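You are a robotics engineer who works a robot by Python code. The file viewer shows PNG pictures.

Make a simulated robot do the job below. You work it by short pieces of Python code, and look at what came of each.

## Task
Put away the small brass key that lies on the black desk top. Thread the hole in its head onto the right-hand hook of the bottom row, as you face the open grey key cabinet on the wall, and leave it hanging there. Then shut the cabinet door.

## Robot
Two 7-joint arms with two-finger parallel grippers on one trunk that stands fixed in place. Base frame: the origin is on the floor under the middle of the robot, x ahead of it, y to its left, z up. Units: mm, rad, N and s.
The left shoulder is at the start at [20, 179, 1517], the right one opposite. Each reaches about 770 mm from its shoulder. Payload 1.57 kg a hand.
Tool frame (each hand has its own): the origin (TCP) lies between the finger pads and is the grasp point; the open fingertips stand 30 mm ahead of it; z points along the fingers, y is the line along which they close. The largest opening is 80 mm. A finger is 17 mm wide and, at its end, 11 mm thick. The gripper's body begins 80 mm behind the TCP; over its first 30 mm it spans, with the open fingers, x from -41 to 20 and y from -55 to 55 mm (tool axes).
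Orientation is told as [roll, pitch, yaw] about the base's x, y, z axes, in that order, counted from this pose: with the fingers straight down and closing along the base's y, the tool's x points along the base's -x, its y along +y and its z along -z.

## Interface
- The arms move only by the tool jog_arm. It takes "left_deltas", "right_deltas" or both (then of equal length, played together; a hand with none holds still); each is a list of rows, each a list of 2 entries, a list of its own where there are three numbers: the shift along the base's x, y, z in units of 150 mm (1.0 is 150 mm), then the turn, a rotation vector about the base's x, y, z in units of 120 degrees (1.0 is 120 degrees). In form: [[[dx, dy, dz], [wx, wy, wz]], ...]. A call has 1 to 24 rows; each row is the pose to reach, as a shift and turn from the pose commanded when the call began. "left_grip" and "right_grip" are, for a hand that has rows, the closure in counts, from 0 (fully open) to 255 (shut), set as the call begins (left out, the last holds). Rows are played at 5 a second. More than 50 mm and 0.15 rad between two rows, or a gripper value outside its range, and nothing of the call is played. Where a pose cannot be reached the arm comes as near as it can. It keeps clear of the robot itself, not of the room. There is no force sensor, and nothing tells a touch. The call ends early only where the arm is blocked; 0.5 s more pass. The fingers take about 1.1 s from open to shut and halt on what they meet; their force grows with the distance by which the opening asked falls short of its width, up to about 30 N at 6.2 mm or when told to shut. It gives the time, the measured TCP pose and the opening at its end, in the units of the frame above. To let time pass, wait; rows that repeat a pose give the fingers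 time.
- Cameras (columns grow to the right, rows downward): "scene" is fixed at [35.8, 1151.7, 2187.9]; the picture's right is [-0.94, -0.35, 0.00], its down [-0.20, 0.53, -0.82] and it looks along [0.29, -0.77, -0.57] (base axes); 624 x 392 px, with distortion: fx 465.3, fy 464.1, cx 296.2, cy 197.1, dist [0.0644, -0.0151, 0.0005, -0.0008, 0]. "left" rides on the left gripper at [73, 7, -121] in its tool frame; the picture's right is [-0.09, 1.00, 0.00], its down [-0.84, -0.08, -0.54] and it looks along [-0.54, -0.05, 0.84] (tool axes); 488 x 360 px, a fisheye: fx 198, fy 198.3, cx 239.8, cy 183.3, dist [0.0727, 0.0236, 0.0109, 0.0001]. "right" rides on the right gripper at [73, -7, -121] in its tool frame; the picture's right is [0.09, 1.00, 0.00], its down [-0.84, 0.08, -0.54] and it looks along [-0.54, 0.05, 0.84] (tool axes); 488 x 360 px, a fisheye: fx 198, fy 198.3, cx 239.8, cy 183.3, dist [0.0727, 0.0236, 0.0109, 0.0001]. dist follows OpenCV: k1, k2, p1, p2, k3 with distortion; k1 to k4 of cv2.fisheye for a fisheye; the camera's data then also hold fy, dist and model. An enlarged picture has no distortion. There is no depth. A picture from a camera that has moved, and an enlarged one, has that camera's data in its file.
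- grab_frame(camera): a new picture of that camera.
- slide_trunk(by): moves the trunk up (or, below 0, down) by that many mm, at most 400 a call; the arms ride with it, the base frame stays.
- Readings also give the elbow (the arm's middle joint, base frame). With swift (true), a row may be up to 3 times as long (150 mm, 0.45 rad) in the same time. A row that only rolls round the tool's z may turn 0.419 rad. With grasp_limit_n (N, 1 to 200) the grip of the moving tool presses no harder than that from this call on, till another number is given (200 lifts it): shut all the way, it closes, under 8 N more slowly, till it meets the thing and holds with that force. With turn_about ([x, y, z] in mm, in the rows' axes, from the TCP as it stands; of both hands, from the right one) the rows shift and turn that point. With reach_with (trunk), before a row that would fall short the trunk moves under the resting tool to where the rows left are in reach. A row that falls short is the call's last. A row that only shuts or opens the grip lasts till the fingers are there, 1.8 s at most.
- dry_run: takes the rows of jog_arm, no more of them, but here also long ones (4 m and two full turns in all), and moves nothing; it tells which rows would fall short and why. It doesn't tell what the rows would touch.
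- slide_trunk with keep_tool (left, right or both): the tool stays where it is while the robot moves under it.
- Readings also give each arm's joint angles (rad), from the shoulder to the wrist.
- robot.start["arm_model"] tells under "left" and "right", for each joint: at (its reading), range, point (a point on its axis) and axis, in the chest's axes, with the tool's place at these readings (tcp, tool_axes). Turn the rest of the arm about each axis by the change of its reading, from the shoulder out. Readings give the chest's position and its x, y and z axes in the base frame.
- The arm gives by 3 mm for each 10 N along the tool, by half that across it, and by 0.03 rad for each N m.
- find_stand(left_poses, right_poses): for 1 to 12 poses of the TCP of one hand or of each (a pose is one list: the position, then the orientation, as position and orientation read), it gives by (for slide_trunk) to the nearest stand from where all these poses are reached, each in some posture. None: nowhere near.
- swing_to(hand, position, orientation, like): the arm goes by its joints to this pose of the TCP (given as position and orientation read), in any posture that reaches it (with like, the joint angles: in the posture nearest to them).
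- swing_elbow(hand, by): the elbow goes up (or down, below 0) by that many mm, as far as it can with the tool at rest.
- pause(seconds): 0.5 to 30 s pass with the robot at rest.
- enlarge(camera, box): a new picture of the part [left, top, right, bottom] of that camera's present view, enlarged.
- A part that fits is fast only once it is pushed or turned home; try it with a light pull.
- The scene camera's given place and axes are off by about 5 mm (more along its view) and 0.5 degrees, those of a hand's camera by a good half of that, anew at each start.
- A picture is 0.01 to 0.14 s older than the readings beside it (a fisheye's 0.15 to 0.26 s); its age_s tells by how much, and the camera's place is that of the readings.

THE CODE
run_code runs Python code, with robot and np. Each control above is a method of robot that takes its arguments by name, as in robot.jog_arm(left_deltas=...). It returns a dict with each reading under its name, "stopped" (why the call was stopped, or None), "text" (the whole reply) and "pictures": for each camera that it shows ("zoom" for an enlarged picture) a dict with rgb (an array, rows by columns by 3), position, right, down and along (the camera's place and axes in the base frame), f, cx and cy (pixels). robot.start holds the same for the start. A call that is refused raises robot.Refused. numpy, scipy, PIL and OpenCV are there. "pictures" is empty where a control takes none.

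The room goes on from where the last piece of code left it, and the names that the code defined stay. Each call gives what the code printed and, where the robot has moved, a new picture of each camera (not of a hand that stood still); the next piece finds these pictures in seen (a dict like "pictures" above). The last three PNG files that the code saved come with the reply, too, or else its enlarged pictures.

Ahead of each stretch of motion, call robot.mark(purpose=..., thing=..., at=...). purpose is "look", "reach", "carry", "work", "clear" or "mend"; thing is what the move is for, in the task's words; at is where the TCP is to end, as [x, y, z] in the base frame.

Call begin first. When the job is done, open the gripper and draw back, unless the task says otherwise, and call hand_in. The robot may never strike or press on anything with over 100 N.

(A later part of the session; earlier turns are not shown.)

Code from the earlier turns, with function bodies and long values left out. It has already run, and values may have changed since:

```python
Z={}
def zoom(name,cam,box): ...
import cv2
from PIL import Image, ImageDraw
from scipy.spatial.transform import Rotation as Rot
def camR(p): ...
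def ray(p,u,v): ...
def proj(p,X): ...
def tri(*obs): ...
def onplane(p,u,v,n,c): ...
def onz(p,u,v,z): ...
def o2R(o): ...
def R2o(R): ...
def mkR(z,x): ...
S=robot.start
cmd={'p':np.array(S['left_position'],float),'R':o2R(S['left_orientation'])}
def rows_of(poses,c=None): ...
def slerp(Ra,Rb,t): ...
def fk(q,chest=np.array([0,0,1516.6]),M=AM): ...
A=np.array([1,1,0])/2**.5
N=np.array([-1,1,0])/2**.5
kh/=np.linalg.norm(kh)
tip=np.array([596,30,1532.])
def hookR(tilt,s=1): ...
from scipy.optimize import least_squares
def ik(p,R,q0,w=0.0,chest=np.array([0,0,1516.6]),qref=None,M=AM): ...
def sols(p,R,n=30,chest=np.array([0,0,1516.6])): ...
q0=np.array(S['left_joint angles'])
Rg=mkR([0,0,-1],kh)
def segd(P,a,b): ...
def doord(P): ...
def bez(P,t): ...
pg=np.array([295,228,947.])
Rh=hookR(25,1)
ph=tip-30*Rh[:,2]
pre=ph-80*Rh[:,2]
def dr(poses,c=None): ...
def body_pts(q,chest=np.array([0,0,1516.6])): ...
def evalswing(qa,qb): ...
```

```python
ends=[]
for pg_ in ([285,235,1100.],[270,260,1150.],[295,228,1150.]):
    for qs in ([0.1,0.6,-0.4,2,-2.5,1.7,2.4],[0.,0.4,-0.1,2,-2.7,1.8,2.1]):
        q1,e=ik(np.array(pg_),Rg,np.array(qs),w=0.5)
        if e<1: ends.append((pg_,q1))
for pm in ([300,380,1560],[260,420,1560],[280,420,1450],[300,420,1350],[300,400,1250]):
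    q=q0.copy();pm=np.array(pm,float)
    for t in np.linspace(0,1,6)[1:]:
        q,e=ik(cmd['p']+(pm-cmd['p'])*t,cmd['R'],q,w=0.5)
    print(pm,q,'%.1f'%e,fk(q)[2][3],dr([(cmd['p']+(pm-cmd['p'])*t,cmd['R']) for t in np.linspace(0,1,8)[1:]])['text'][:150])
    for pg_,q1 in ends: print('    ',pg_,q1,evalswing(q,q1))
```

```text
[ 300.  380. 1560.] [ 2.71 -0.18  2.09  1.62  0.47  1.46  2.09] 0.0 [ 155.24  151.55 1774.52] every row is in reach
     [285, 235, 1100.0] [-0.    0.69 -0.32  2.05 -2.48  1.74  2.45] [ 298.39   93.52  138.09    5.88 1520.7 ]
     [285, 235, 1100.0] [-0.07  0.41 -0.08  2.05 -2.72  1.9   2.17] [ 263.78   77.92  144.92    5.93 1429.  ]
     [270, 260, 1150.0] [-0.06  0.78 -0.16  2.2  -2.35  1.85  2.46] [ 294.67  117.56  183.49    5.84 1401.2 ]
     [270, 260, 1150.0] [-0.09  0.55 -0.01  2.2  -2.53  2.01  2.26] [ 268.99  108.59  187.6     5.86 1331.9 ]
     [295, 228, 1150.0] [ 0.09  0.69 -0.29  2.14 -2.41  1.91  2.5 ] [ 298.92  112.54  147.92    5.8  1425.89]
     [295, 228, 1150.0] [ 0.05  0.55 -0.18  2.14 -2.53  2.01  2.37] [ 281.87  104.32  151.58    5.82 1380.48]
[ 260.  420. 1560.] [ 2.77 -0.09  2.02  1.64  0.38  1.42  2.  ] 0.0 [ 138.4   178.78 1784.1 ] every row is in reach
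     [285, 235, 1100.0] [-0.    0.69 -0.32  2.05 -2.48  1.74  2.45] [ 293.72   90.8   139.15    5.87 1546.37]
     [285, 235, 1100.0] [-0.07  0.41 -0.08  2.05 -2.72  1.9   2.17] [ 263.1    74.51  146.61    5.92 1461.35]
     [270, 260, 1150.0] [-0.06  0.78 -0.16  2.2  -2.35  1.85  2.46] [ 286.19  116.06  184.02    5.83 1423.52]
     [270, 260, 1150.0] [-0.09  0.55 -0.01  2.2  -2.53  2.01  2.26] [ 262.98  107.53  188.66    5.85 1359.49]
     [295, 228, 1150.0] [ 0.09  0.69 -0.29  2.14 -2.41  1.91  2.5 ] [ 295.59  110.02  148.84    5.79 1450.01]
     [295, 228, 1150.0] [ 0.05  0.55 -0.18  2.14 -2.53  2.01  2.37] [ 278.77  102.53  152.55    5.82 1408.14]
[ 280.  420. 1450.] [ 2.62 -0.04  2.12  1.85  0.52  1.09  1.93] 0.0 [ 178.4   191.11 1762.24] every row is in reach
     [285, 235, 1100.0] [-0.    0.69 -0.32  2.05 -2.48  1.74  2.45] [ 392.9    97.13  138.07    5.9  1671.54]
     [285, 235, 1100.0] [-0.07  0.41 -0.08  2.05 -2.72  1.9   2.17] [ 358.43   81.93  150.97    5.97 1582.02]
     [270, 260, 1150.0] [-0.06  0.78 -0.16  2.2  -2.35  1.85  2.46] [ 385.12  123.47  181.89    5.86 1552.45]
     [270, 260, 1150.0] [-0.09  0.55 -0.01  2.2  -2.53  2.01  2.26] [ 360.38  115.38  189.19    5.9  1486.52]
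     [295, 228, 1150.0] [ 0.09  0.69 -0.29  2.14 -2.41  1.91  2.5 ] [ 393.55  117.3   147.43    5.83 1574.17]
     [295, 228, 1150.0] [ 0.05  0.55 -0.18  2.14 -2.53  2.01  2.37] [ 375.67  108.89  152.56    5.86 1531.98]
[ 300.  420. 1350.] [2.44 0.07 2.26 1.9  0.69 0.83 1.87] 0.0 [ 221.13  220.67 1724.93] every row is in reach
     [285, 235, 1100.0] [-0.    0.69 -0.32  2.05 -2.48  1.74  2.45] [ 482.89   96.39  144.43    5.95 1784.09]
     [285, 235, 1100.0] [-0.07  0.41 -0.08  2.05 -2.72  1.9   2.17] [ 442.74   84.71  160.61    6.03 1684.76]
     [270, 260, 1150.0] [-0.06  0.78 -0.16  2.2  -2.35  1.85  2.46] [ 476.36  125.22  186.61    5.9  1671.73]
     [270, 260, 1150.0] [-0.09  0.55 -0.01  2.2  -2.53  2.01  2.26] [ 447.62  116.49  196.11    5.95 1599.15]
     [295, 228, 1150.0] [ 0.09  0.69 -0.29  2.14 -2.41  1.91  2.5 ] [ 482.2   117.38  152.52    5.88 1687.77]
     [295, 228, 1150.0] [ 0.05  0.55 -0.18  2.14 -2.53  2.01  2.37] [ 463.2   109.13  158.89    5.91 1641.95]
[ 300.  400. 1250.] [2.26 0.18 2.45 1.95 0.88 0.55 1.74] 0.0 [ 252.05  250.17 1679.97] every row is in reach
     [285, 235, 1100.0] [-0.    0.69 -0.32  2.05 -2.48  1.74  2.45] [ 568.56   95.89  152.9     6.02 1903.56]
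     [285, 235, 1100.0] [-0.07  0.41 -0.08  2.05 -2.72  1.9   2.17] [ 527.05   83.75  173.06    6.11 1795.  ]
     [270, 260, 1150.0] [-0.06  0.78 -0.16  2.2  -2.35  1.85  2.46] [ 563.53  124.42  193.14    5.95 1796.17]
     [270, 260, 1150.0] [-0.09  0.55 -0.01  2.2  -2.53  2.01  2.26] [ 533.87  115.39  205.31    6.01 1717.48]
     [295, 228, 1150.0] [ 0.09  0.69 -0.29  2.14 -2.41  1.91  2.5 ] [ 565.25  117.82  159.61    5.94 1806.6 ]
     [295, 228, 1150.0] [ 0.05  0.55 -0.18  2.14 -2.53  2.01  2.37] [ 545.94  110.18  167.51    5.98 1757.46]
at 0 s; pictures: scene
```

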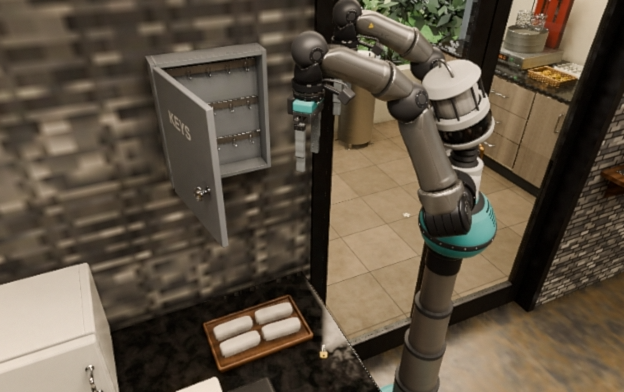

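```python
from scipy.optimize import minimize
key0=np.array([296,228,917.])
def cost(q,show=False):
    p,R,J=fk(q);ev=evalswing(q0,q)
    ang=Rot.from_matrix(R@Rg.T).magnitude()
    off=np.hypot(*(p-key0)[:2])
    c=-ev[1]+5*max(0,ev[0]-180)+300*max(0,ang-0.3)+2*max(0,off-50)+2*max(0,p[2]-1180)+2*max(0,1080-p[2])+1000*max(0,q[5]-1.9)+1000*max(0,-2.7-q[4])+1000*max(0,0.3-q[1])
    if show: print(q,p,R2o(R),ang,ev,J[3])
    return c
r=minimize(cost,[-0.09,0.5,-0.01,2.1,-2.6,1.9,2.2],method='Nelder-Mead',options={'maxfev':500,'initial_simplex':np.array([-0.09,0.5,-0.01,2.1,-2.6,1.9,2.2])+np.r_[np.zeros((1,7)),0.12*np.eye(7)]})
qS=r.x;cost(qS,True)
for t in np.linspace(0,1,11):
    p,R,L=body_pts(q0+(qS-q0)*t);print('%.1f'%t,p,R[:,2],np.array([doord(x)-rr for x,rr in L]).round(),'to right hand',round(min(min(segd(x,np.array([339,8,1675.]),np.array([339,8,1915.]))-rr-55,segd(x,np.array([145,-124,1774.]),np.array([339,8,1915.]))-rr-50) for x,rr in L)))
```

```text
[-0.28  0.3   0.16  2.32 -2.68  1.9   2.04] [ 249.09  233.78 1134.62] [ 0.1  -0.13 -1.25] 0.16580410039129623 [ 180.     52.5   188.12    5.8  1090.53] [ -30.25  269.49 1242.93]
0.0 [ 327.62  306.76 1704.27] [ 0. -0. -1.] [166. 210. 135. 177. 229. 158. 173. 264. 368.] to right hand 123
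0.1 [ 271.93  385.95 1628.88] [-0.53  0.07 -0.84] [239. 223. 142. 132. 189. 101.  68. 188. 304.] to right hand 87
0.2 [ 203.13  417.51 1620.98] [-0.92 -0.02 -0.4 ] [320. 294. 185. 159. 168. 107.  53. 143. 256.] to right hand 75
0.3 [ 176.8   404.85 1659.27] [-0.96 -0.25  0.16] [334. 332. 205. 196. 144. 131.  80. 125. 224.] to right hand 97
0.4 [ 214.92  362.43 1693.89] [-0.64 -0.52  0.57] [275. 309. 185. 205. 114. 142. 112. 129. 209.] to right hand 149
0.5 [ 297.87  309.64 1678.84] [-0.13 -0.75  0.65] [188. 253. 138. 186.  90. 136. 133. 146. 212.] to right hand 203
0.6 [ 381.51  263.91 1597.77] [ 0.33 -0.86  0.38] [147. 220.  95. 163.  83. 122. 139. 172. 248.] to right hand 164
0.7 [ 424.94  235.41 1468.5 ] [ 0.57 -0.82 -0.08] [140. 218.  87. 162. 103. 121. 141. 212. 309.] to right hand 229
0.8 [ 410.24  225.36 1327.82] [ 0.54 -0.64 -0.54] [194. 272. 122. 200. 168. 148. 156. 266. 381.] to right hand 299
0.9 [ 344.65  227.78 1210.17] [ 0.35 -0.38 -0.86] [308. 373. 211. 283. 246. 217. 204. 332. 454.] to right hand 314
1.0 [ 249.09  233.78 1134.62] [ 0.13 -0.1  -0.99] [410. 474. 312. 379. 322. 306. 283. 405. 522.] to right hand 326
at 0 s; pictures: none, as the robot has not moved
```

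```python
pS,RS,_=fk(qS)
robot.mark(purpose='reach',thing='small brass key',at=[296,228,947])
last=robot.swing_to(hand='left',position=[float(x) for x in pS],orientation=[float(x) for x in R2o(RS)],like=[float(x) for x in qS])
print(last['text'])
cmd={'p':pS.copy(),'R':RS.copy()}
print(pS,R2o(RS).round(4).tolist())
```

```text
time: 6.4
left_position: [249.4, 233.7, 1135.2]
left_orientation: [0.096, -0.135, -1.249]
left_width: 80.1
left_joint angles: [-0.284, 0.305, 0.155, 2.316, -2.677, 1.892, 2.039]
left_elbow: [-31.1, 273.8, 1242.6]
right_position: [339.2, 8.0, 1704.2]
right_orientation: [0.002, -0.003, 0.0]
right_width: 80.1
right_joint angles: [2.761, -0.134, -2.464, 0.749, -0.15, 2.005, -2.529]
right_elbow: [147.4, -121.9, 1774.2]
trunk travel left (down, up): [-570.0, 0.0]
chest position: [0.3, 0.6, 1517.1]
chest axes: [[1.0, 0.0, -0.0001], [0.0, 1.0, 0.0], [0.0001, 0.0, 1.0]]
[ 249.09  233.78 1134.62] [0.0969, -0.1346, -1.2453]
at 6 s; pictures: scene, left
```

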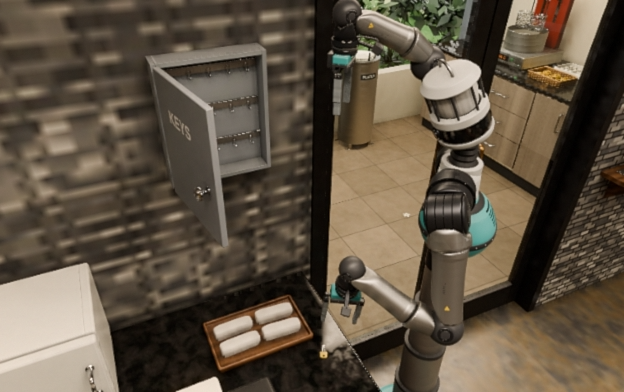

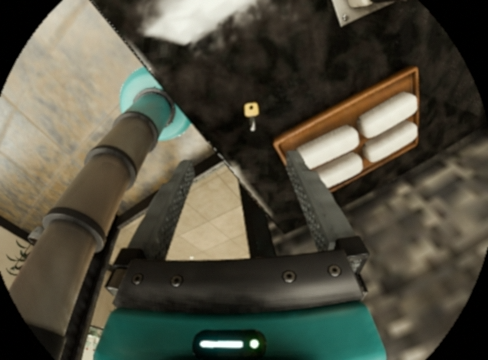

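```python
zoom('l_key1','left',[222,85,282,145]);Z['l_key1']['tool']=(np.array(last['left_position']),o2R(last['left_orientation']))
zoom('l_f1a','left',[155,145,215,205]);zoom('l_f1b','left',[268,135,328,195])
for k in ('l_f1a','l_f1b'): Z[k]['tool']=Z['l_key1']['tool']
for k in ('l_key','l_cab','l_door','l_cab2'): Z[k]['tool']=(np.array(S['left_position']),o2R(S['left_orientation']))
p,R=Z['l_key1']['tool'];print(R.T@(Z['l_key1']['position']-p),(R.T@camR(Z['l_key1'])).round(4).tolist())
p,R=Z['l_key']['tool'];print(R.T@(Z['l_key']['position']-p),(R.T@camR(Z['l_key'])).round(4).tolist())
```

```text
l_key1 7.25 times; it has an f, cx and cy of its own (488, 488, 3) 1434.7 147.5 768.2
l_f1a 7.50 times; it has an f, cx and cy of its own (488, 488, 3) 1485.1 674.4 310.2
l_f1b 7.38 times; it has an f, cx and cy of its own (488, 488, 3) 1462.0 -210.1 388.8
[  72.78    7.07 -119.56] [[-0.0925, -0.8371, -0.5392], [0.9957, -0.0777, -0.0501], [0.0, -0.5415, 0.8407]]
[  73.19    8.19 -120.79] [[-0.0931, -0.8364, -0.5401], [0.9957, -0.0793, -0.0489], [-0.0019, -0.5423, 0.8402]]
at 6 s; pictures: 032_zoom.png, 033_zoom.png, 034_zoom.png
```

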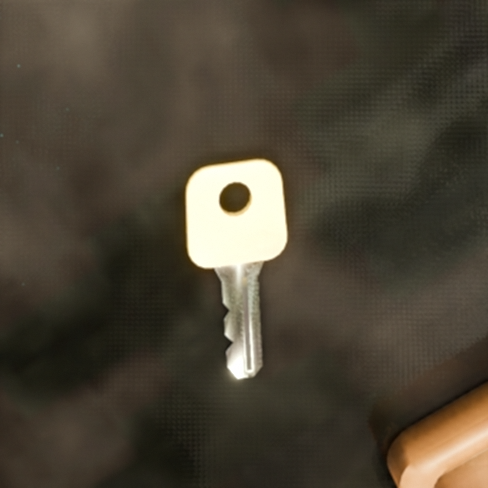

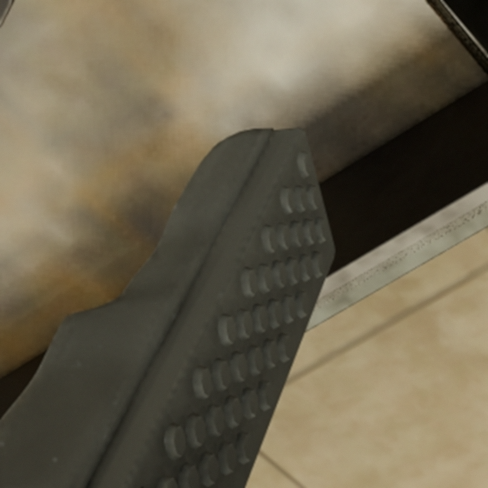

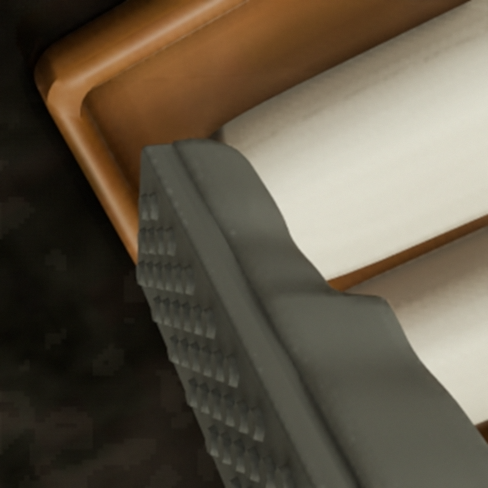

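```python
print(tri((Z['l_key1'],235,197.5),(Z['s_key'],310,224.5)))
print(tri((Z['l_key1'],235,197.5),(Z['r_key'],234.5,262)))
print(tri((Z['l_key1'],235,197.5),(Z['l_key'],260,263)))
print(tri((Z['l_key1'],235,197.5),(Z['l_key'],260,263),(Z['s_key'],310,224.5),(Z['r_key'],234.5,262)))
p,R=Z['l_key1']['tool']
for k,y in (('l_f1a',-40),('l_f1b',40)):
    for x in (8.5,-8.5): print(k,x,proj(Z[k],p+R@np.array([x,y,30])))
def big(name,box,k=4,fn=None):
    im=Image.fromarray(Z[name]['rgb']).crop(box);im=im.resize((im.width*k,im.height*k),Image.BICUBIC)
    d=ImageDraw.Draw(im)
    for x in range((box[0]//10+1)*10,box[2],10):
        d.line([((x-box[0]+.5)*k,0),((x-box[0]+.5)*k,6)],fill='red')
        if x%20==0:d.text(((x-box[0]+.5)*k-8,8),str(x),fill='red')
    for y in range((box[1]//10+1)*10,box[3],10):
        d.line([(0,(y-box[1]+.5)*k),(6,(y-box[1]+.5)*k)],fill='red')
        if y%20==0:d.text((8,(y-box[1]+.5)*k-5),str(y),fill='red')
    im.save(fn or name+'_big.png')
big('l_key1',(160,140,320,390),3)
zoom('s_hook1','scene',[228,122,268,147])
big('s_hooks',(230,180,420,300),5)
```

```text
(array([295.52, 219.37, 901.95]), [5.12, 5.12])
(array([292.7 , 228.03, 935.38]), [0.09, 0.09])
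(array([297.66, 229.76, 929.09]), [5.0, 5.0])
(array([294.55, 230.08, 919.67]), [6.46, 7.52, 7.85, 2.37])
l_f1a 8.5 [[300.98  95.58]]
l_f1a -8.5 [[334.47 229.96]]
l_f1b 8.5 [[146.64 114.92]]
l_f1b -8.5 [[140.85 253.78]]
s_hook1 15.50 times; it has an f, cx and cy of its own (388, 624, 3) 7214.4 1057.5 1165.1
at 6 s; pictures: l_key1_big.png, s_hooks_big.png
```

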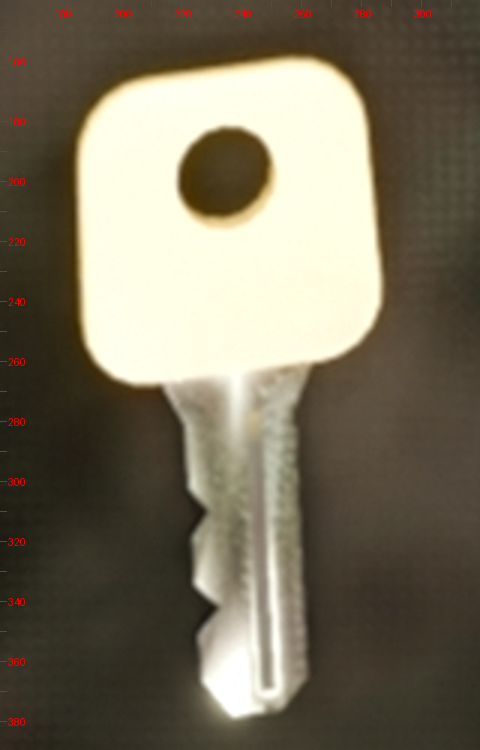

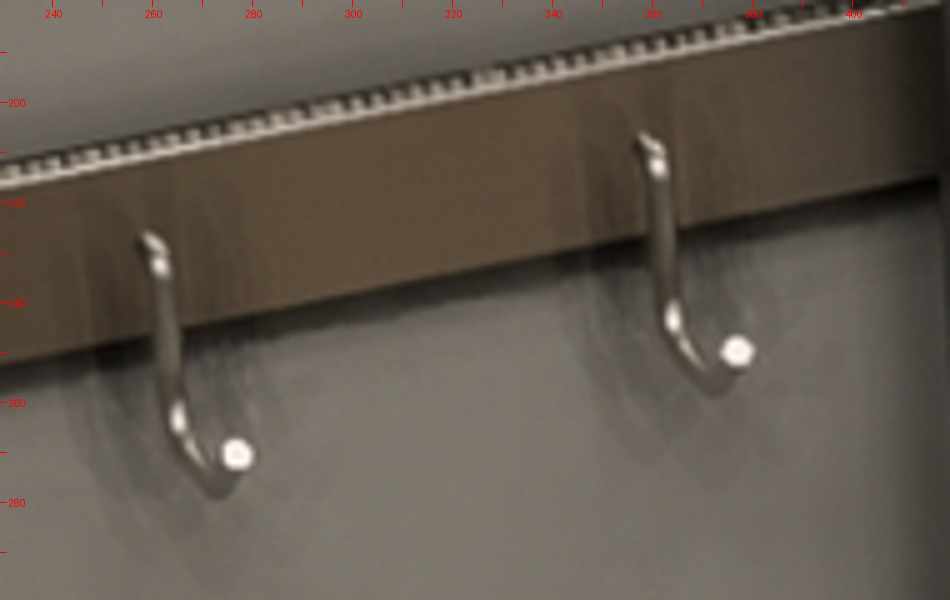

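```python
MOUNT_P=np.array([73,7.3,-120.6]);MOUNT_R=np.array([[-0.0928,-0.8368,-0.5396],[0.9957,-0.0785,-0.0495],[-0.001,-0.5419,0.8405]])
U,_,Vt=np.linalg.svd(MOUNT_R);MOUNT_R=U@Vt
def corr(p,d):
    q=dict(p);R=camR(p);q['position']=np.array(p['position'])+R@d[:3];R=R@Rot.from_rotvec(d[3:6]).as_matrix()
    q['right'],q['down'],q['along']=R.T;return q
OBS=[ # point, picture, u, v, sigma
('hole','l_key1',234.7,198.2,1),('hole','l_key',260,263,1),('hole','s_key',310,224.5,1),('hole','r_key',234.5,262,1),
('ktip','l_key1',245,378,2),('ktip','l_key',210,290,1.5),('ktip','s_key',308,159,1.5),('ktip','r_key',180,276,1.5),
('BRF','s_cabbot',418,95,1.5),('BRF','r_cab',163,128,1.5),('BRF','l_cab2',351,40,1.5),
('TRF','s_cabtop',541,80,1.5),('TRF','l_cab2',42,484,2),
('tip','s_hooks',377,249.7,1),('tip','r_cab',180,283,1),('tip2','s_hooks',277,270.4,1),('tip2','r_cab',234,328,1),
('door','s_cabbot',269,373,2),('door','l_door',258,107,2),
('tray','s_key',242,97,3),('tray','l_key',206,353,2),('tray','r_key',159,336,2),('tray','l_key1',389,452,5)]
FING=[('l_f1a',-40.05,(304+335)/2,(128+252)/2),('l_f1b',40.05,(143+137)/2,(147+270)/2)]
SF=[('s_hand',[327.8,358,1673.7],227,351),('s_hand',[327.8,267,1673.7],287,267),('s_hand',[339.1,58.9,1674.2],383,107)]
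def pose_of(pic):
    R=camR(pic)@MOUNT_R.T;return np.array(pic['position'])-R@MOUNT_P,R
def BA(verbose=True):
    names=sorted({o[0] for o in OBS});grp=lambda n:n[0]
    X0=[tri(*[(Z[o[1]],o[2],o[3]) for o in OBS if o[0]==nm])[0] for nm in names]
    poses=sorted({tuple(np.round(Z[o[1]]['position'],1)) for o in OBS if o[1][0]=='l'})
    def unpack(x):
        D={'s':x[0:6],'l':x[6:12],'r':x[12:18]};E=x[18:18+6*len(poses)].reshape(-1,6);return D,E,dict(zip(names,x[18+6*len(poses):].reshape(-1,3)))
    def cam(n,D,E):
        d=D[n[0]].copy()
        k=tuple(np.round(Z[n]['position'],1))
        if n[0]=='l' and k in poses: d=d+E[poses.index(k)]
        return corr(Z[n],d)
    def f(x):
        D,E,X=unpack(x);r=[];C={}
        for nm,n,u,v,s in OBS:
            if n not in C:C[n]=cam(n,D,E)
            r+=list((proj(C[n],X[nm])[0]-[u,v])/s)
        for n,y,u,v in FING:
            p,R=pose_of(Z[n]);r+=list((proj(corr(Z[n],D['l']),p+R@np.array([0,y,30]))[0]-[u,v])/3)
        for n,P,u,v in SF: r+=list((proj(corr(Z[n],D['s']),P)[0]-[u,v])/3)
        r+=list(D['s']/np.r_[5,5,8,[.008]*3])+list(D['l']/np.r_[[3]*3,[.005]*3])+list(D['r']/np.r_[[3]*3,[.005]*3])+list((E/np.r_[[.5]*3,[.001]*3]).ravel())
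        return np.array(r)
    x0=np.r_[np.zeros(18+6*len(poses)),np.ravel(X0)]
    xs=np.r_[np.tile([1,1,1,.002,.002,.002],3+len(poses)),np.ones(3*len(names))]
    s=least_squares(f,x0,x_scale=xs);D,E,X=unpack(s.x);sd=np.sqrt(np.diag(np.linalg.inv(s.jac.T@s.jac)));_,_,SD=unpack(sd)
    if verbose:
        print('cost',s.cost)
        for k in D: print(k,D[k][:3],np.degrees(D[k][3:]))
        for k in X: print(k,X[k],SD[k])
        print([(o[0],o[1],r.round(1).tolist()) for o,r in zip(OBS,s.fun[:2*len(OBS)].reshape(-1,2)) if abs(r).max()>1.5], s.fun[2*len(OBS):2*len(OBS)+2*len(FING)+2*len(SF)])
    return D,X,(lambda n:cam(n,D,E))
D,X,CAM=BA()
c=CAM('l_key1');zk=X['hole'][2]
e=[onz(c,u,v,zk) for u,v in ((185,195),(186.5,240),(281,185),(286,232),(225,162.5),(240,264),(245,378),(219,199),(250.5,197.5))]
for x in e: print(x)
print('width',np.linalg.norm((e[0]+e[1]-e[2]-e[3])/2),'hole',np.linalg.norm(e[7]-e[8]),[np.degrees(np.arctan2(*(e[i]-e[j])[1::-1])) for i,j in ((0,1),(2,3))],np.degrees(np.arctan2(*(X['hole']-X['ktip'])[1::-1])))
```

```text
cost 17.707294834681665
s [1.58 0.34 5.38] [ 0.11 -0.26 -0.02]
l [ 1.29 -2.19 -0.58] [ 0.26 -0.49 -0.09]
r [-2.1   0.06 -0.23] [-0.06 -0.3  -0.18]
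BRF [ 555.59   11.25 1444.79] [2.36 2.66 2.62]
TRF [ 552.07   17.18 1808.48] [3.25 4.25 1.32]
door [ 498.59  397.76 1448.87] [1.84 1.22 2.38]
hole [294.99 225.56 913.69] [1.19 1.85 5.21]
ktip [309.24 184.53 913.42] [1.35 2.31 5.16]
tip [ 602.2    26.61 1530.7 ] [2.36 2.63 1.93]
tip2 [ 639.9    63.1  1530.04] [2.51 2.58 1.91]
tray [350.36 174.9  926.57] [1.7  2.36 5.04]
[('tray', 's_key', [0.5, 3.3]), ('tray', 'l_key1', [1.8, 2.5])] [ 0.37 -0.59 -0.12  0.67  0.09  0.09  0.27 -0.07 -0.33 -0.07]
[283.74 223.88 913.69]
[286.63 214.15 913.69]
[304.62 230.5  913.69]
[308.89 220.61 913.69]
[290.76 232.58 913.69]
[300.4  211.28 913.69]
[309.45 184.29 913.69]
[291.57 224.61 913.69]
[298.56 226.41 913.69]
width 22.537769093565668 hole 7.215121436673296 [np.float64(106.57707645060464), np.float64(113.31878506397751)] 109.15071783973582
at 6 s; pictures: none, as the robot has not moved
```

```python
def ease(n): 
    t=np.linspace(0,1,n+1)[1:];return 0.35*t+0.65*(3*t**2-2*t**3)
def line(p,R,n,c=None):
    c=c or cmd
    return [(c['p']+(np.array(p,float)-c['p'])*t,slerp(c['R'],R,t)) for t in ease(n)]
LOG=[]
def play(poses,grip=None,**kw):
    global last
    a={'left_deltas':rows_of(poses)}
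    if grip is not None:a['left_grip']=int(grip)
    last=robot.jog_arm(**a,**kw)
    cmd['p']=np.array(poses[-1][0],float);cmd['R']=poses[-1][1].copy()
    pm=np.array(last['left_position']);Rm=o2R(last['left_orientation'])
    print('stopped',last['stopped'],'t',last['time'],'pos',pm,'err',pm-cmd['p'],'rot err',Rot.from_matrix(Rm@cmd['R'].T).as_rotvec().round(4).tolist(),'w',last['left_width'],'q',last['left_joint angles'],'elbow',last['left_elbow'],'chest',last['chest position'])
    LOG.append((cmd['p'].copy(),cmd['R'].copy(),pm,Rm))
    return last
ang=np.radians(109.5);kh=np.array([np.cos(ang),np.sin(ang),0]);Rg=mkR([0,0,-1],kh)
hc=X['hole']-4.0*kh
hov=np.array([hc[0],hc[1],914+30+22])
poses=line(hov,Rg,8)
pg=np.array([hc[0],hc[1],943]);Rh=hookR(30,1);ph=X['tip']-30*Rh[:,2];pre=ph-80*Rh[:,2]
print(dr(poses+[(pg,Rg)]+[(pg+(pre-pg)*t,slerp(Rg,Rh,t)) for t in np.linspace(0,1,13)[1:]]+[(ph,Rh)])['text'])
```

```text
every row is in reach
at 6 s; pictures: scene
```

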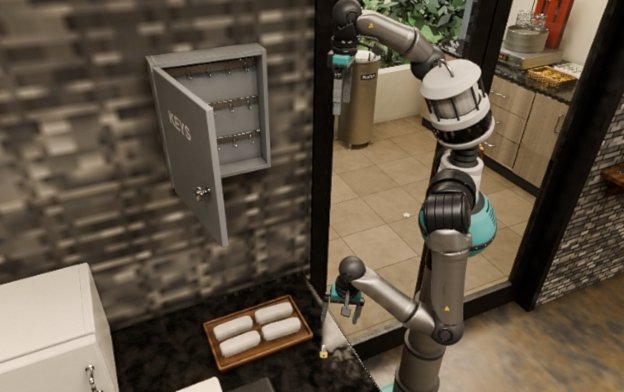

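```python
robot.mark(purpose='reach',thing='small brass key',at=[float(hc[0]),float(hc[1]),943])
play(poses,grip=130)
pic=robot.grab_frame(camera='left')['pictures']['left']
uv=proj(corr(pic,D['l']),X['hole']-12*kh)[0];print(uv)
zoom('l_key2','left',[int(uv[0]-38),int(uv[1]-38),int(uv[0]+38),int(uv[1]+38)])
```

```text
stopped None t 8.5 pos [296.4 221.3 967.7] err [ 0.07 -0.49  1.7 ] rot err [0.0018, 0.0038, 0.0005] w 39.9 q [0.026, 0.485, -0.438, 1.541, -2.683, 1.374, 2.288] elbow [55.0, 304.2, 1255.7] chest [0.1, 0.5, 1517.0]
[239.85 158.75]
l_key2 6.19 times; it has an f, cx and cy of its own (488, 488, 3) 1225.1 249.1 407.3
at 8 s; pictures: scene, left, 040_zoom.png
```

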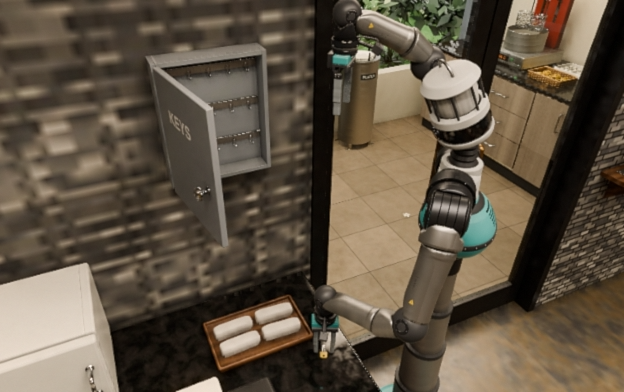

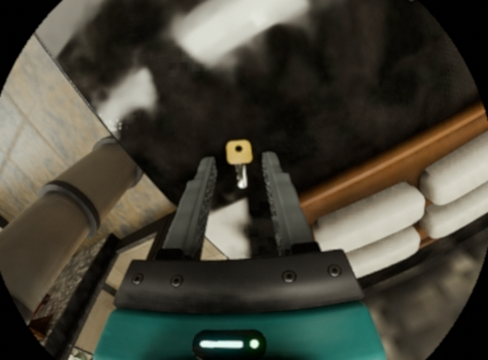

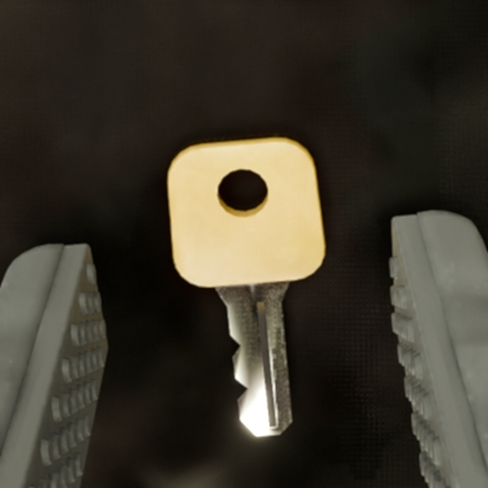

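```python
big('l_key2',(150,120,340,300),5,'a.png')
big('l_key2',(200,280,320,450),5,'b.png')
zoom('l_f2a','left',[185,145,235,195]);zoom('l_f2b','left',[245,140,295,190])
im=Image.new('RGB',(976,488));im.paste(Image.fromarray(Z['l_f2a']['rgb']),(0,0));im.paste(Image.fromarray(Z['l_f2b']['rgb']),(488,0));im.save('c.png')
for k in ('l_key2',): print(pose_of(Z[k])[0],last['left_position'],Rot.from_matrix(pose_of(Z[k])[1]@o2R(last['left_orientation']).T).as_rotvec()*1000)
```

```text
l_f2a 9.19 times; it has an f, cx and cy of its own (488, 488, 3) 1820.5 525.6 369.8
l_f2b 9.19 times; it has an f, cx and cy of its own (488, 488, 3) 1820.5 -42.7 418.0
[297.12 221.1  967.54] [296.4, 221.3, 967.7] [-0.5  -0.25 -1.  ]
at 8 s; pictures: a.png, b.png, c.png
```

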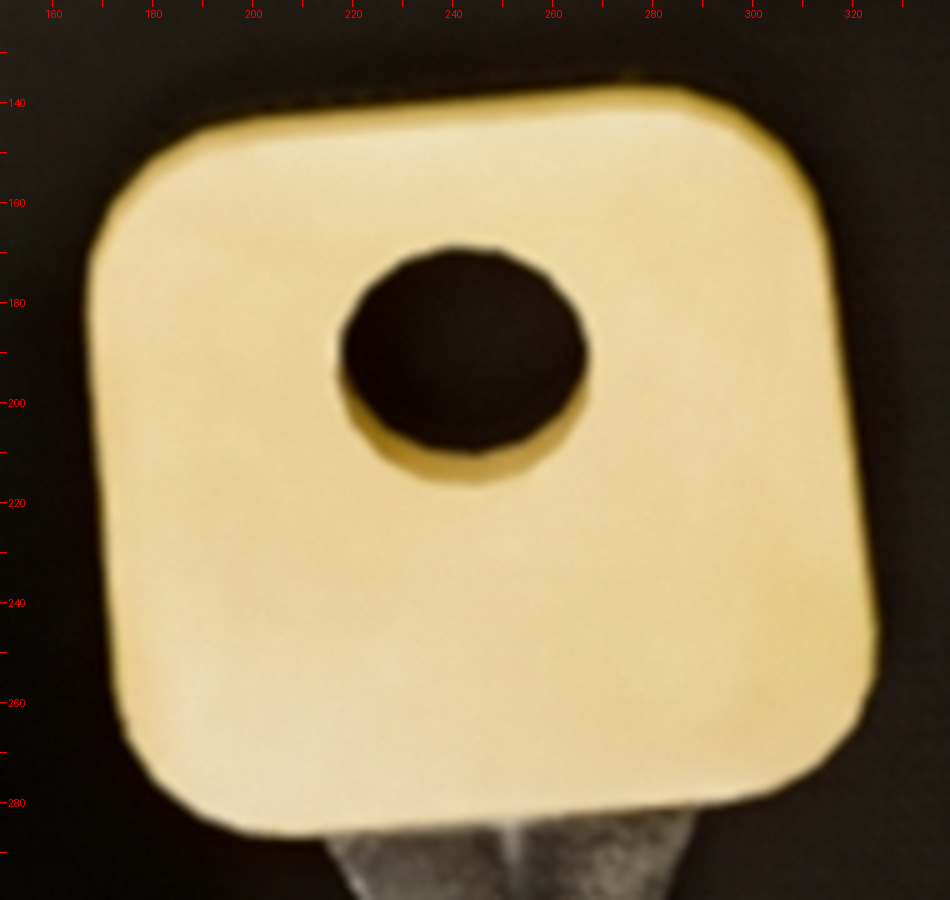

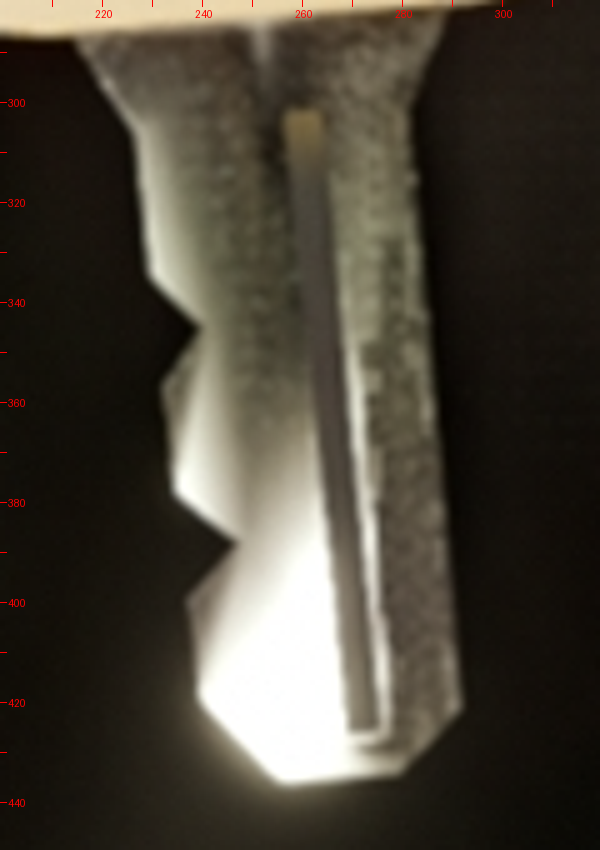

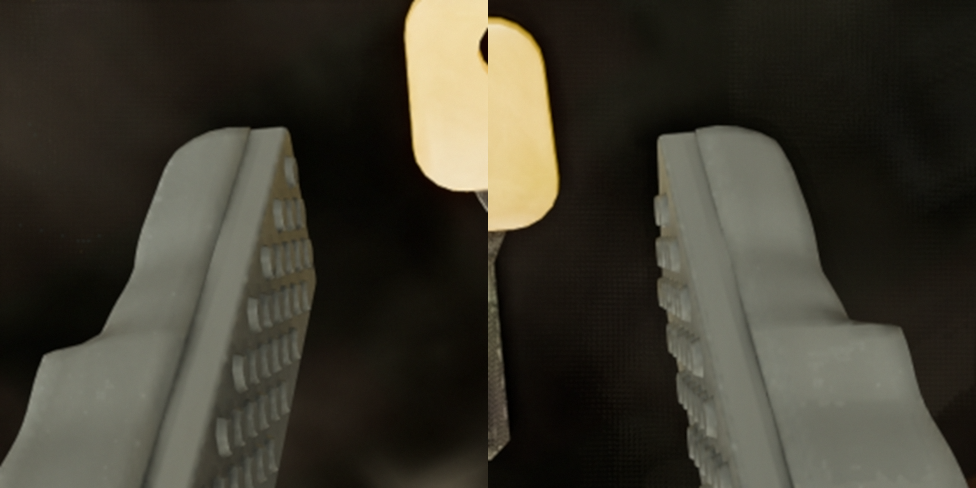

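```python
OBS=[o for o in OBS if o[0]!='tray']
OBS+=[('hole','l_key2',242.2,192.7,.7),('n1','l_key2',239.3,345,1),('n1','l_key1',227.5,310,1),('n2','l_key2',247.3,388,1),('n2','l_key1',231.5,341.5,1),('gr','l_key2',272,426,1),('gr','l_key1',248,369.3,1),('ktip','l_key2',267,435.5,2)]
FING=FING[:2]+[('l_f2a',-19.95,(287+315)/2,(127+283)/2),('l_f2b',19.95,(172+171)/2,(135+290)/2)]
D,X,CAM=BA()
# scale test: distance hole->groove end on plane z, in both views
for z in (905,910,915,920):
    out=[]
    for n,h,g in (('l_key1',(234.7,198.2),(248,369.3)),('l_key2',(242.2,192.7),(272,426))):
        c=CAM(n);out.append(np.linalg.norm(onz(c,*h,z)-onz(c,*g,z)))
    for n,l,r_ in (('l_key1',(185.3,215),(284.6,215)),('l_key2',(170,220),(321.5,215))):
        c=CAM(n);d=onz(c,*l,z)-onz(c,*r_,z);out.append(abs(d@Rg[:,1]))
    print(z,np.round(out,2))
# fingertip corner in tool frame from two openings
def toolcam(n,d=None):
    q=dict(Z[n]);q['position']=MOUNT_P.copy();q['right'],q['down'],q['along']=MOUNT_R.T;return corr(q,D['l'] if d is None else d)
def shifted(q,dy):q=dict(q);q['position']=q['position']+np.array([0,dy,0]);return q
print(tri((shifted(toolcam('l_f1a'),40.05),304,128),(shifted(toolcam('l_f2a'),19.95),287,127),(shifted(toolcam('l_f1b'),-40.05),143,147),(shifted(toolcam('l_f2b'),-19.95),172,135)))
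print(tri((shifted(toolcam('l_f1a'),40.05),304,128),(shifted(toolcam('l_f2a'),19.95),287,127)),tri((shifted(toolcam('l_f1b'),-40.05),143,147),(shifted(toolcam('l_f2b'),-19.95),172,135)))
```

```text
cost 7.294626210013212
s [ 1.16  1.65 10.72] [ 0.21 -0.22 -0.03]
l [ 1.18 -2.27  0.08] [ 0.27 -0.44  0.03]
r [-1.03  0.14 -0.37] [-0.07 -0.16 -0.11]
BRF [ 553.77   13.35 1447.08] [2.01 2.25 2.35]
TRF [ 552.1    16.24 1807.41] [3.24 4.24 1.15]
door [ 497.49  397.42 1450.56] [1.61 1.16 2.18]
gr [308.74 189.14 920.72] [0.68 1.48 2.58]
hole [294.44 227.44 921.42] [0.56 1.15 2.84]
ktip [308.49 187.01 920.63] [0.69 1.5  2.64]
n1 [300.17 201.89 919.63] [0.62 1.4  2.72]
n2 [303.21 194.72 919.9 ] [0.64 1.44 2.63]
tip [ 600.36   28.4  1532.46] [2.05 2.31 1.74]
tip2 [ 637.86   64.73 1531.82] [2.16 2.29 1.72]
[] [-0.34 -0.23  0.06  0.45  0.93 -0.58 -0.49  0.59  0.04  0.17  0.3  -0.05 -0.21 -0.09]
905 [42.58 44.43 23.34 24.24]
910 [41.95 43.21 22.99 23.57]
915 [41.32 41.99 22.65 22.9 ]
920 [40.69 40.77 22.3  22.24]
(array([ 7.89,  0.12, 29.55]), [0.15, 0.29, 0.17, 0.29])
(array([ 6.38, -0.82, 32.94]), [0.02, 0.02]) (array([ 6.39,  0.67, 32.86]), [0.08, 0.08])
at 8 s; pictures: none, as the robot has not moved
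```

```python
zk=920.7;c=CAM('l_key2');pt,Rt=pose_of(Z['l_key2'])
def T(u,v,z=zk): return Rt.T@(onz(c,u,v,z)-pt)
L1,L2,R1,R2=T(167,185),T(172,250),T(315.5,172),T(324,238)
top=T(240,144.3);bot=T(250,284);ho=T(242.2,192.7)
for nm,x in zip('L1 L2 R1 R2 top bot hole hl hr ht hb tip'.split(),(L1,L2,R1,R2,top,bot,ho,T(217,193),T(267.3,192),T(241,169),T(243.5,216.5),T(267,435.5))): print(nm,x)
print([np.degrees(np.arctan2(*(a-b)[1::-1])) for a,b in ((L1,L2),(R1,R2),(ho,T(267,435.5)))])
tc=toolcam('l_f2a');print('finger corners',[onplane(toolcam(n),u,v,[0,0,1],32.9) for n,u,v in (('l_f2a',287,127),('l_f2a',315,283),('l_f2b',172,135),('l_f2b',171,290))])
```

```text
L1 [  8.65 -10.98  46.9 ]
L2 [ -1.6  -11.61  46.87]
R1 [ 8.61 10.45 46.83]
R2 [-1.77 11.   46.81]
top [13.74  0.11 46.88]
bot [-8.28 -0.61 46.83]
hole [ 6.45 -0.31 46.86]
hl [ 6.75 -3.94 46.87]
hr [ 6.22  3.31 46.85]
ht [10.07 -0.12 46.87]
hb [ 2.75 -0.49 46.85]
tip [-35.91  -0.53  46.76]
[np.float64(3.5057865721843746), np.float64(-2.9911550648587846), np.float64(0.2938224729849573)]
finger corners [array([  6.43, -20.76,  32.9 ]), array([-10.07, -20.83,  32.9 ]), array([ 6.46, 20.62, 32.9 ]), array([-9.42, 19.98, 32.9 ])]
at 8 s; pictures: none, as the robot has not moved
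```

```python
tgt=cmd['p']+2.3*Rg[:,0]-0.15*Rg[:,1]+np.array([0,0,-17.5])
play(line(tgt,Rg,4),grip=160)
zoom('l_key3','left',[202,130,278,206])
print(pose_of(Z['l_key3'])[0])
big('l_key3',(100,130,400,400),3,'a.png')
```

```text
stopped None t 9.7 pos [296.7 223.7 949.5] err [ 1.28 -0.21  1.  ] rot err [0.0025, 0.0019, 0.0005] w 29.5 q [0.035, 0.469, -0.447, 1.466, -2.69, 1.314, 2.265] elbow [54.8, 300.9, 1251.4] chest [-0.1, 0.5, 1517.0]
l_key3 6.24 times; it has an f, cx and cy of its own (488, 488, 3) 1235.8 242.8 343.2
[296.28 223.65 951.02]
at 10 s; pictures: scene, left, a.png
```

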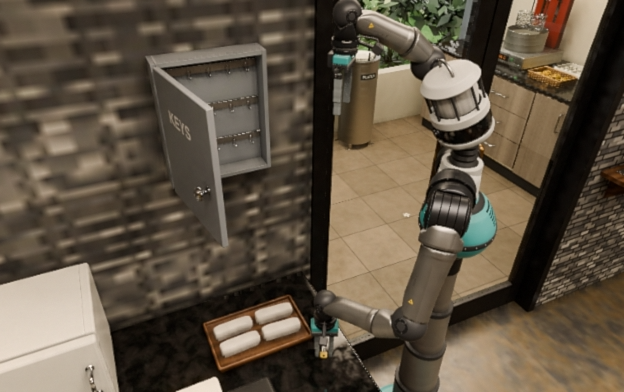

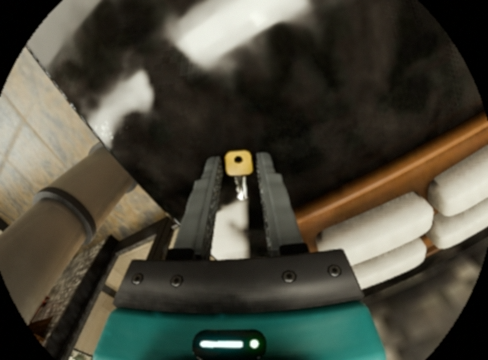

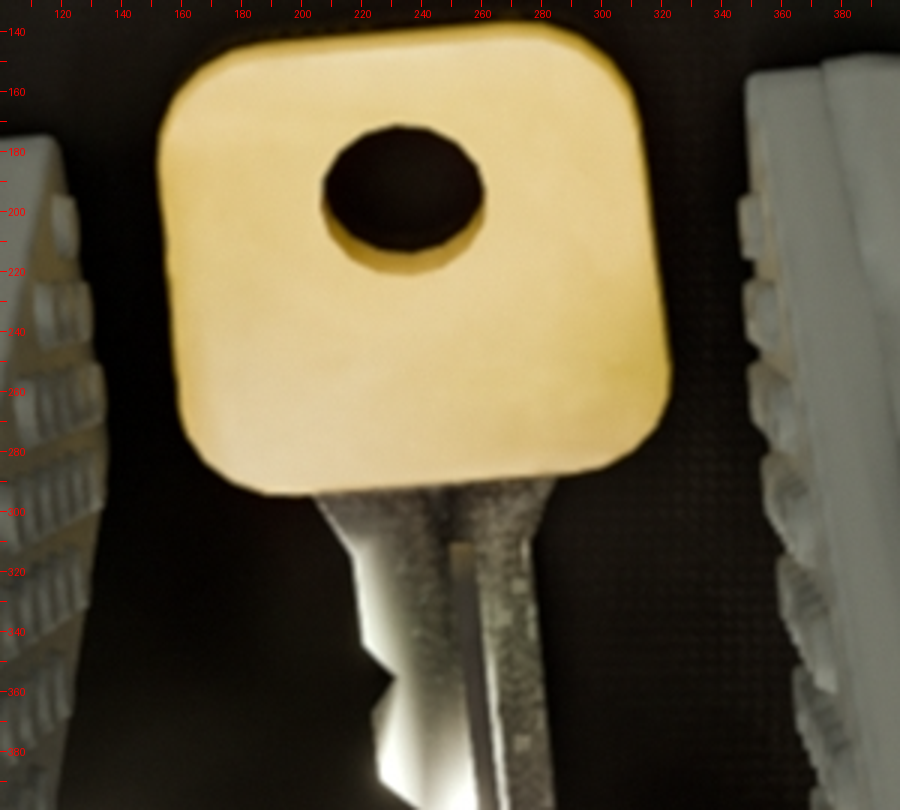

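```python
def rect(n,z,xr=(-45,20),yr=(-16,16),res=0.1,cam=None):
    c=cam or toolcam(n);xs=np.arange(xr[1],xr[0],-res);ys=np.arange(yr[0],yr[1],res)
    G=np.stack(np.meshgrid(xs,ys,indexing='ij'),-1).reshape(-1,2);uv=proj(c,np.c_[G,np.full(len(G),z)]).reshape(len(xs),len(ys),2).astype(np.float32)
    return cv2.remap(Z[n]['rgb'],uv[...,0],uv[...,1],cv2.INTER_CUBIC)
def prof(n,z):
    im=rect(n,z).astype(float);g=im[...,0]
    out={}
    def edges(v,th):
        i=np.where(v>th)[0];a,b=i[0],i[-1];return a-(v[a]-th)/(v[a]-v[a-1]),b+(v[b]-th)/(v[b]-v[b+1])
    yel=im[...,0]-im[...,2]
    a,b=edges(g[:,225].copy()*(yel[:,225]>10)+1e-6*np.arange(len(g)),110) if False else edges(g[:330,230],110)
    ws=[]
    for f in (0.3,0.4,0.5,0.6,0.7):
        i=int(round(a+(b-a)*f));v=g[i-2:i+3,20:300].mean(0);l,r=edges(v,125);ws.append((r-l)/10)
    return (b-a)/10,np.round(ws,2),20-a/10,(l+r)/20+2-16
print(prof('l_key2',46.85))
for z in (29,30,31): print(z,prof('l_key3',z))
Image.fromarray(np.hstack([rect('l_key2',46.85),rect('l_key3',30)])).save('a.png')
```

```text
(np.float64(22.358125), array([21.58, 21.8 , 22.07, 22.34, 22.57]), np.float64(13.728125), np.float64(0.045083509762410046))
29 (np.float64(21.933857493857495), array([21.34, 21.5 , 21.7 , 21.98, 22.15]), np.float64(11.175675675675675), np.float64(-0.2828372324539572))
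30 (np.float64(22.089622641509436), array([21.48, 21.64, 21.84, 22.13, 22.3 ]), np.float64(10.75), np.float64(-0.3403049482163425))
31 (np.float64(22.22565349544073), array([21.62, 21.79, 21.98, 22.28, 22.45]), np.float64(10.317142857142859), np.float64(-0.4002675296655873))
at 10 s; pictures: a.png
```

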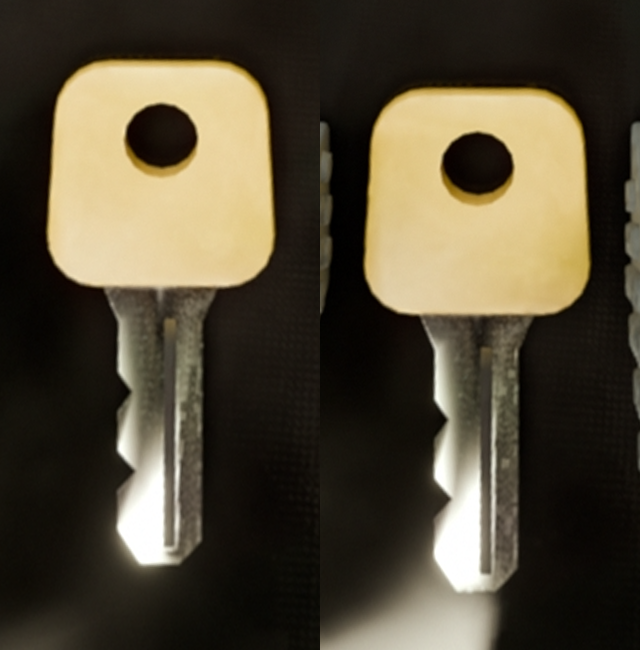

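```python
def feats(n,z):
    im=rect(n,z,res=0.05,xr=(-15,18)).astype(float);g=im[...,0]
    # subpixel edges by largest gradient
    def ge(v,sign):
        d=sign*np.gradient(cv2.GaussianBlur(v[None],(0,0),2)[0]);i=int(np.argmax(d));s=slice(i-8,i+9);w=np.clip(d[s]-0.2*d[i],0,None);return (np.arange(i-8,i+9)*w).sum()/w.sum()
    yc=g.shape[1]//2
    top=ge(g[:250,yc+60:yc+80].mean(1),1);bot=400+ge(g[400:,yc+115:yc+120].mean(1),-1)
    ws=[];hs=None
    for f in (0.3,0.4,0.5,0.6,0.7):
        i=int(round(top+(bot-top)*f));v=g[i-4:i+5].mean(0);l=50+ge(v[50:150],1);r=490+ge(v[490:585],-1);ws.append((r-l)/20)
    i=int(round(top+(bot-top)*0.33));v=g[i-3:i+4].mean(0);hl=200+ge(v[200:300],-1);hr=340+ge(v[340:440],1)
    return (bot-top)/20,np.round(ws,2),np.mean(ws),(hr-hl)/20
print(feats('l_key2',46.85))
for z in (29,30,31): print(z,feats('l_key3',z))
a=cv2.cvtColor(rect('l_key2',46.85),cv2.COLOR_RGB2GRAY).astype(np.float32);b=cv2.cvtColor(rect('l_key3',30),cv2.COLOR_RGB2GRAY).astype(np.float32)
m=np.zeros(a.shape,np.uint8);m[60:330,35:290]=1;m[330:560,100:220]=1
W=np.array([[1,0,0],[0,1,28]],np.float32)
cc,W=cv2.findTransformECC(a,b,W,cv2.MOTION_AFFINE,(3,200,1e-7),m,3);print(cc,W.round(4).tolist())
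print('finger corner 3 openings',tri((shifted(toolcam('l_f1a'),40.05),304,128),(shifted(toolcam('l_key3'),14.75),118,175)),tri((shifted(toolcam('l_f1b'),-40.05),143,147),(shifted(toolcam('l_key3'),-14.75),348.5,154)))
```

```text
(np.float64(22.645856067173757), array([21.54, 21.79, 22.03, 22.31, 22.57]), np.float64(22.049516918272765), np.float64(7.158067889868211))
29 (np.float64(22.485797643703314), array([21.35, 21.5 , 21.73, 22.04, 22.24]), np.float64(21.77212275855779), np.float64(7.062494559025689))
30 (np.float64(22.638679923425126), array([21.49, 21.64, 21.88, 22.18, 22.39]), np.float64(21.916565903103013), np.float64(7.117351660591638))
31 (np.float64(22.7905390312968), array([21.63, 21.79, 22.03, 22.33, 22.54]), np.float64(22.062606854539172), np.float64(7.157348914871567))
0.9889163037912303 [[0.994700014591217, -0.0006000000284984708, -2.859600067138672], [-0.0026000000070780516, 0.9962000250816345, 28.858200073242188]]
finger corner 3 openings (array([ 6.02, -1.09, 33.76]), [0.03, 0.03]) (array([ 6.73,  0.53, 32.2 ]), [0.12, 0.12])
at 10 s; pictures: none, as the robot has not moved
```

```python
play([(cmd['p']+np.array([0,0,0.3]),Rg)],grip=255,grasp_limit_n=20)
zoom('l_key4','left',[202,130,278,206])
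```

```text
stopped None t 10.6 pos [295.5 223.8 949.7] err [ 0.08 -0.11  0.9 ] rot err [0.0025, 0.0019, -0.0015] w 22.2 q [0.031, 0.469, -0.447, 1.471, -2.691, 1.314, 2.267] elbow [53.9, 299.3, 1255.9] chest [0.2, 0.5, 1516.9]
l_key4 6.24 times; it has an f, cx and cy of its own (488, 488, 3) 1235.8 242.8 343.2
at 11 s; pictures: scene, left, 048_zoom.png
```

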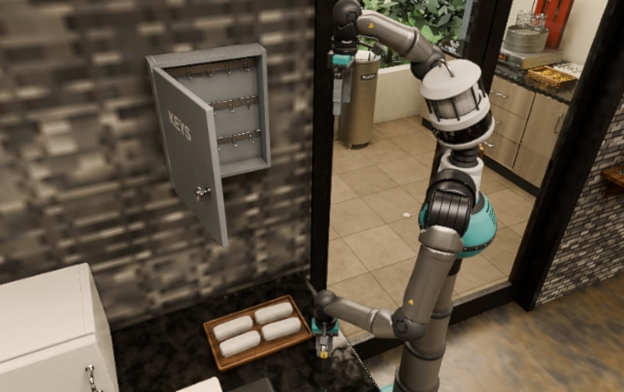

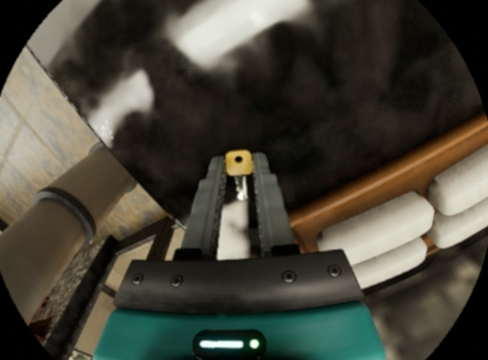

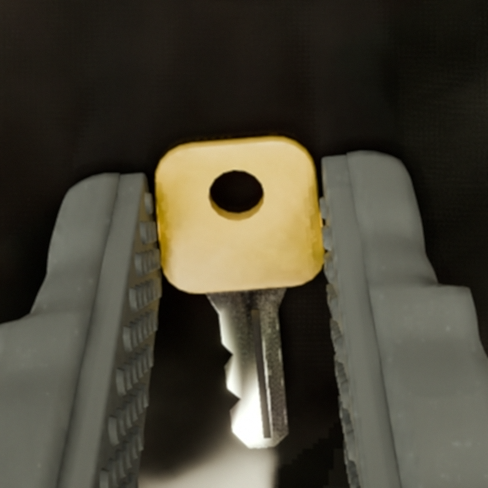

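```python
robot.mark(purpose='carry',thing='small brass key',at=[580,48,1548])
play(line(cmd['p']+np.array([0,0,50]),Rg,4))
zoom('l_key5','left',[202,130,278,206])
P0=np.array([553,14.5,1447.])
def cab(X): X=np.array(X)-P0;return np.array([X@A,X@N,X[2]+P0[2]])
def wld(a,n,z): X=P0+a*A+n*N;X[2]=z;return X
print(cab(X['tip']),cab(X['tip2']))
cs=CAM('s_hooks')
for nm,pts in (('tip',[(357.5,207.5),(361,212),(362,230),(363.7,243),(367,250),(372.5,255.5),(377,249.7)]),('tip2',[(258.5,227),(261.5,232),(263,250),(265,263),(268.5,270),(273,276),(277,270.4)])):
    print(nm)
    for u,v in pts: print('  ',cab(onplane(cs,u,v,A,A@X[nm]))-cab(X[nm]))
zoom('r_hook','right',[232,243,268,279])
Image.fromarray(np.hstack([Z['l_key5']['rgb'],Z['r_hook']['rgb']])).save('a.png')
```

```text
stopped None t 11.7 pos [293.6 222.9 999.1] err [-1.82 -1.01  0.3 ] rot err [0.0025, 0.0019, -0.0015] w 22.2 q [-0.002, 0.532, -0.408, 1.688, -2.656, 1.471, 2.323] elbow [46.0, 316.0, 1259.0] chest [0.2, 0.5, 1517.0]
l_key5 6.24 times; it has an f, cx and cy of its own (488, 488, 3) 1235.8 242.8 343.2
[  43.32  -23.66 1532.46] [  95.52  -24.49 1531.82]
tip
   [  0.   -27.37  10.97]
   [ -0.   -22.11  10.86]
   [ -0.   -22.35   0.61]
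   [ -0.   -20.92  -6.08]
   [ -0.   -16.24  -7.84]
   [-0.   -7.87 -6.97]
   [ 0.   -0.09  0.  ]
tip2
   [  0.   -26.96  11.44]
   [  0.   -22.25  10.86]
   [  0.   -22.35   0.75]
   [  0.   -20.74  -5.79]
   [  0.   -15.42  -7.17]
   [ 0.   -8.16 -7.03]
   [ 0.   -0.12  0.01]
r_hook 9.19 times; it has an f, cx and cy of its own (488, 488, 3) 1820.5 143.6 -506.5
at 12 s; pictures: scene, left, a.png
```

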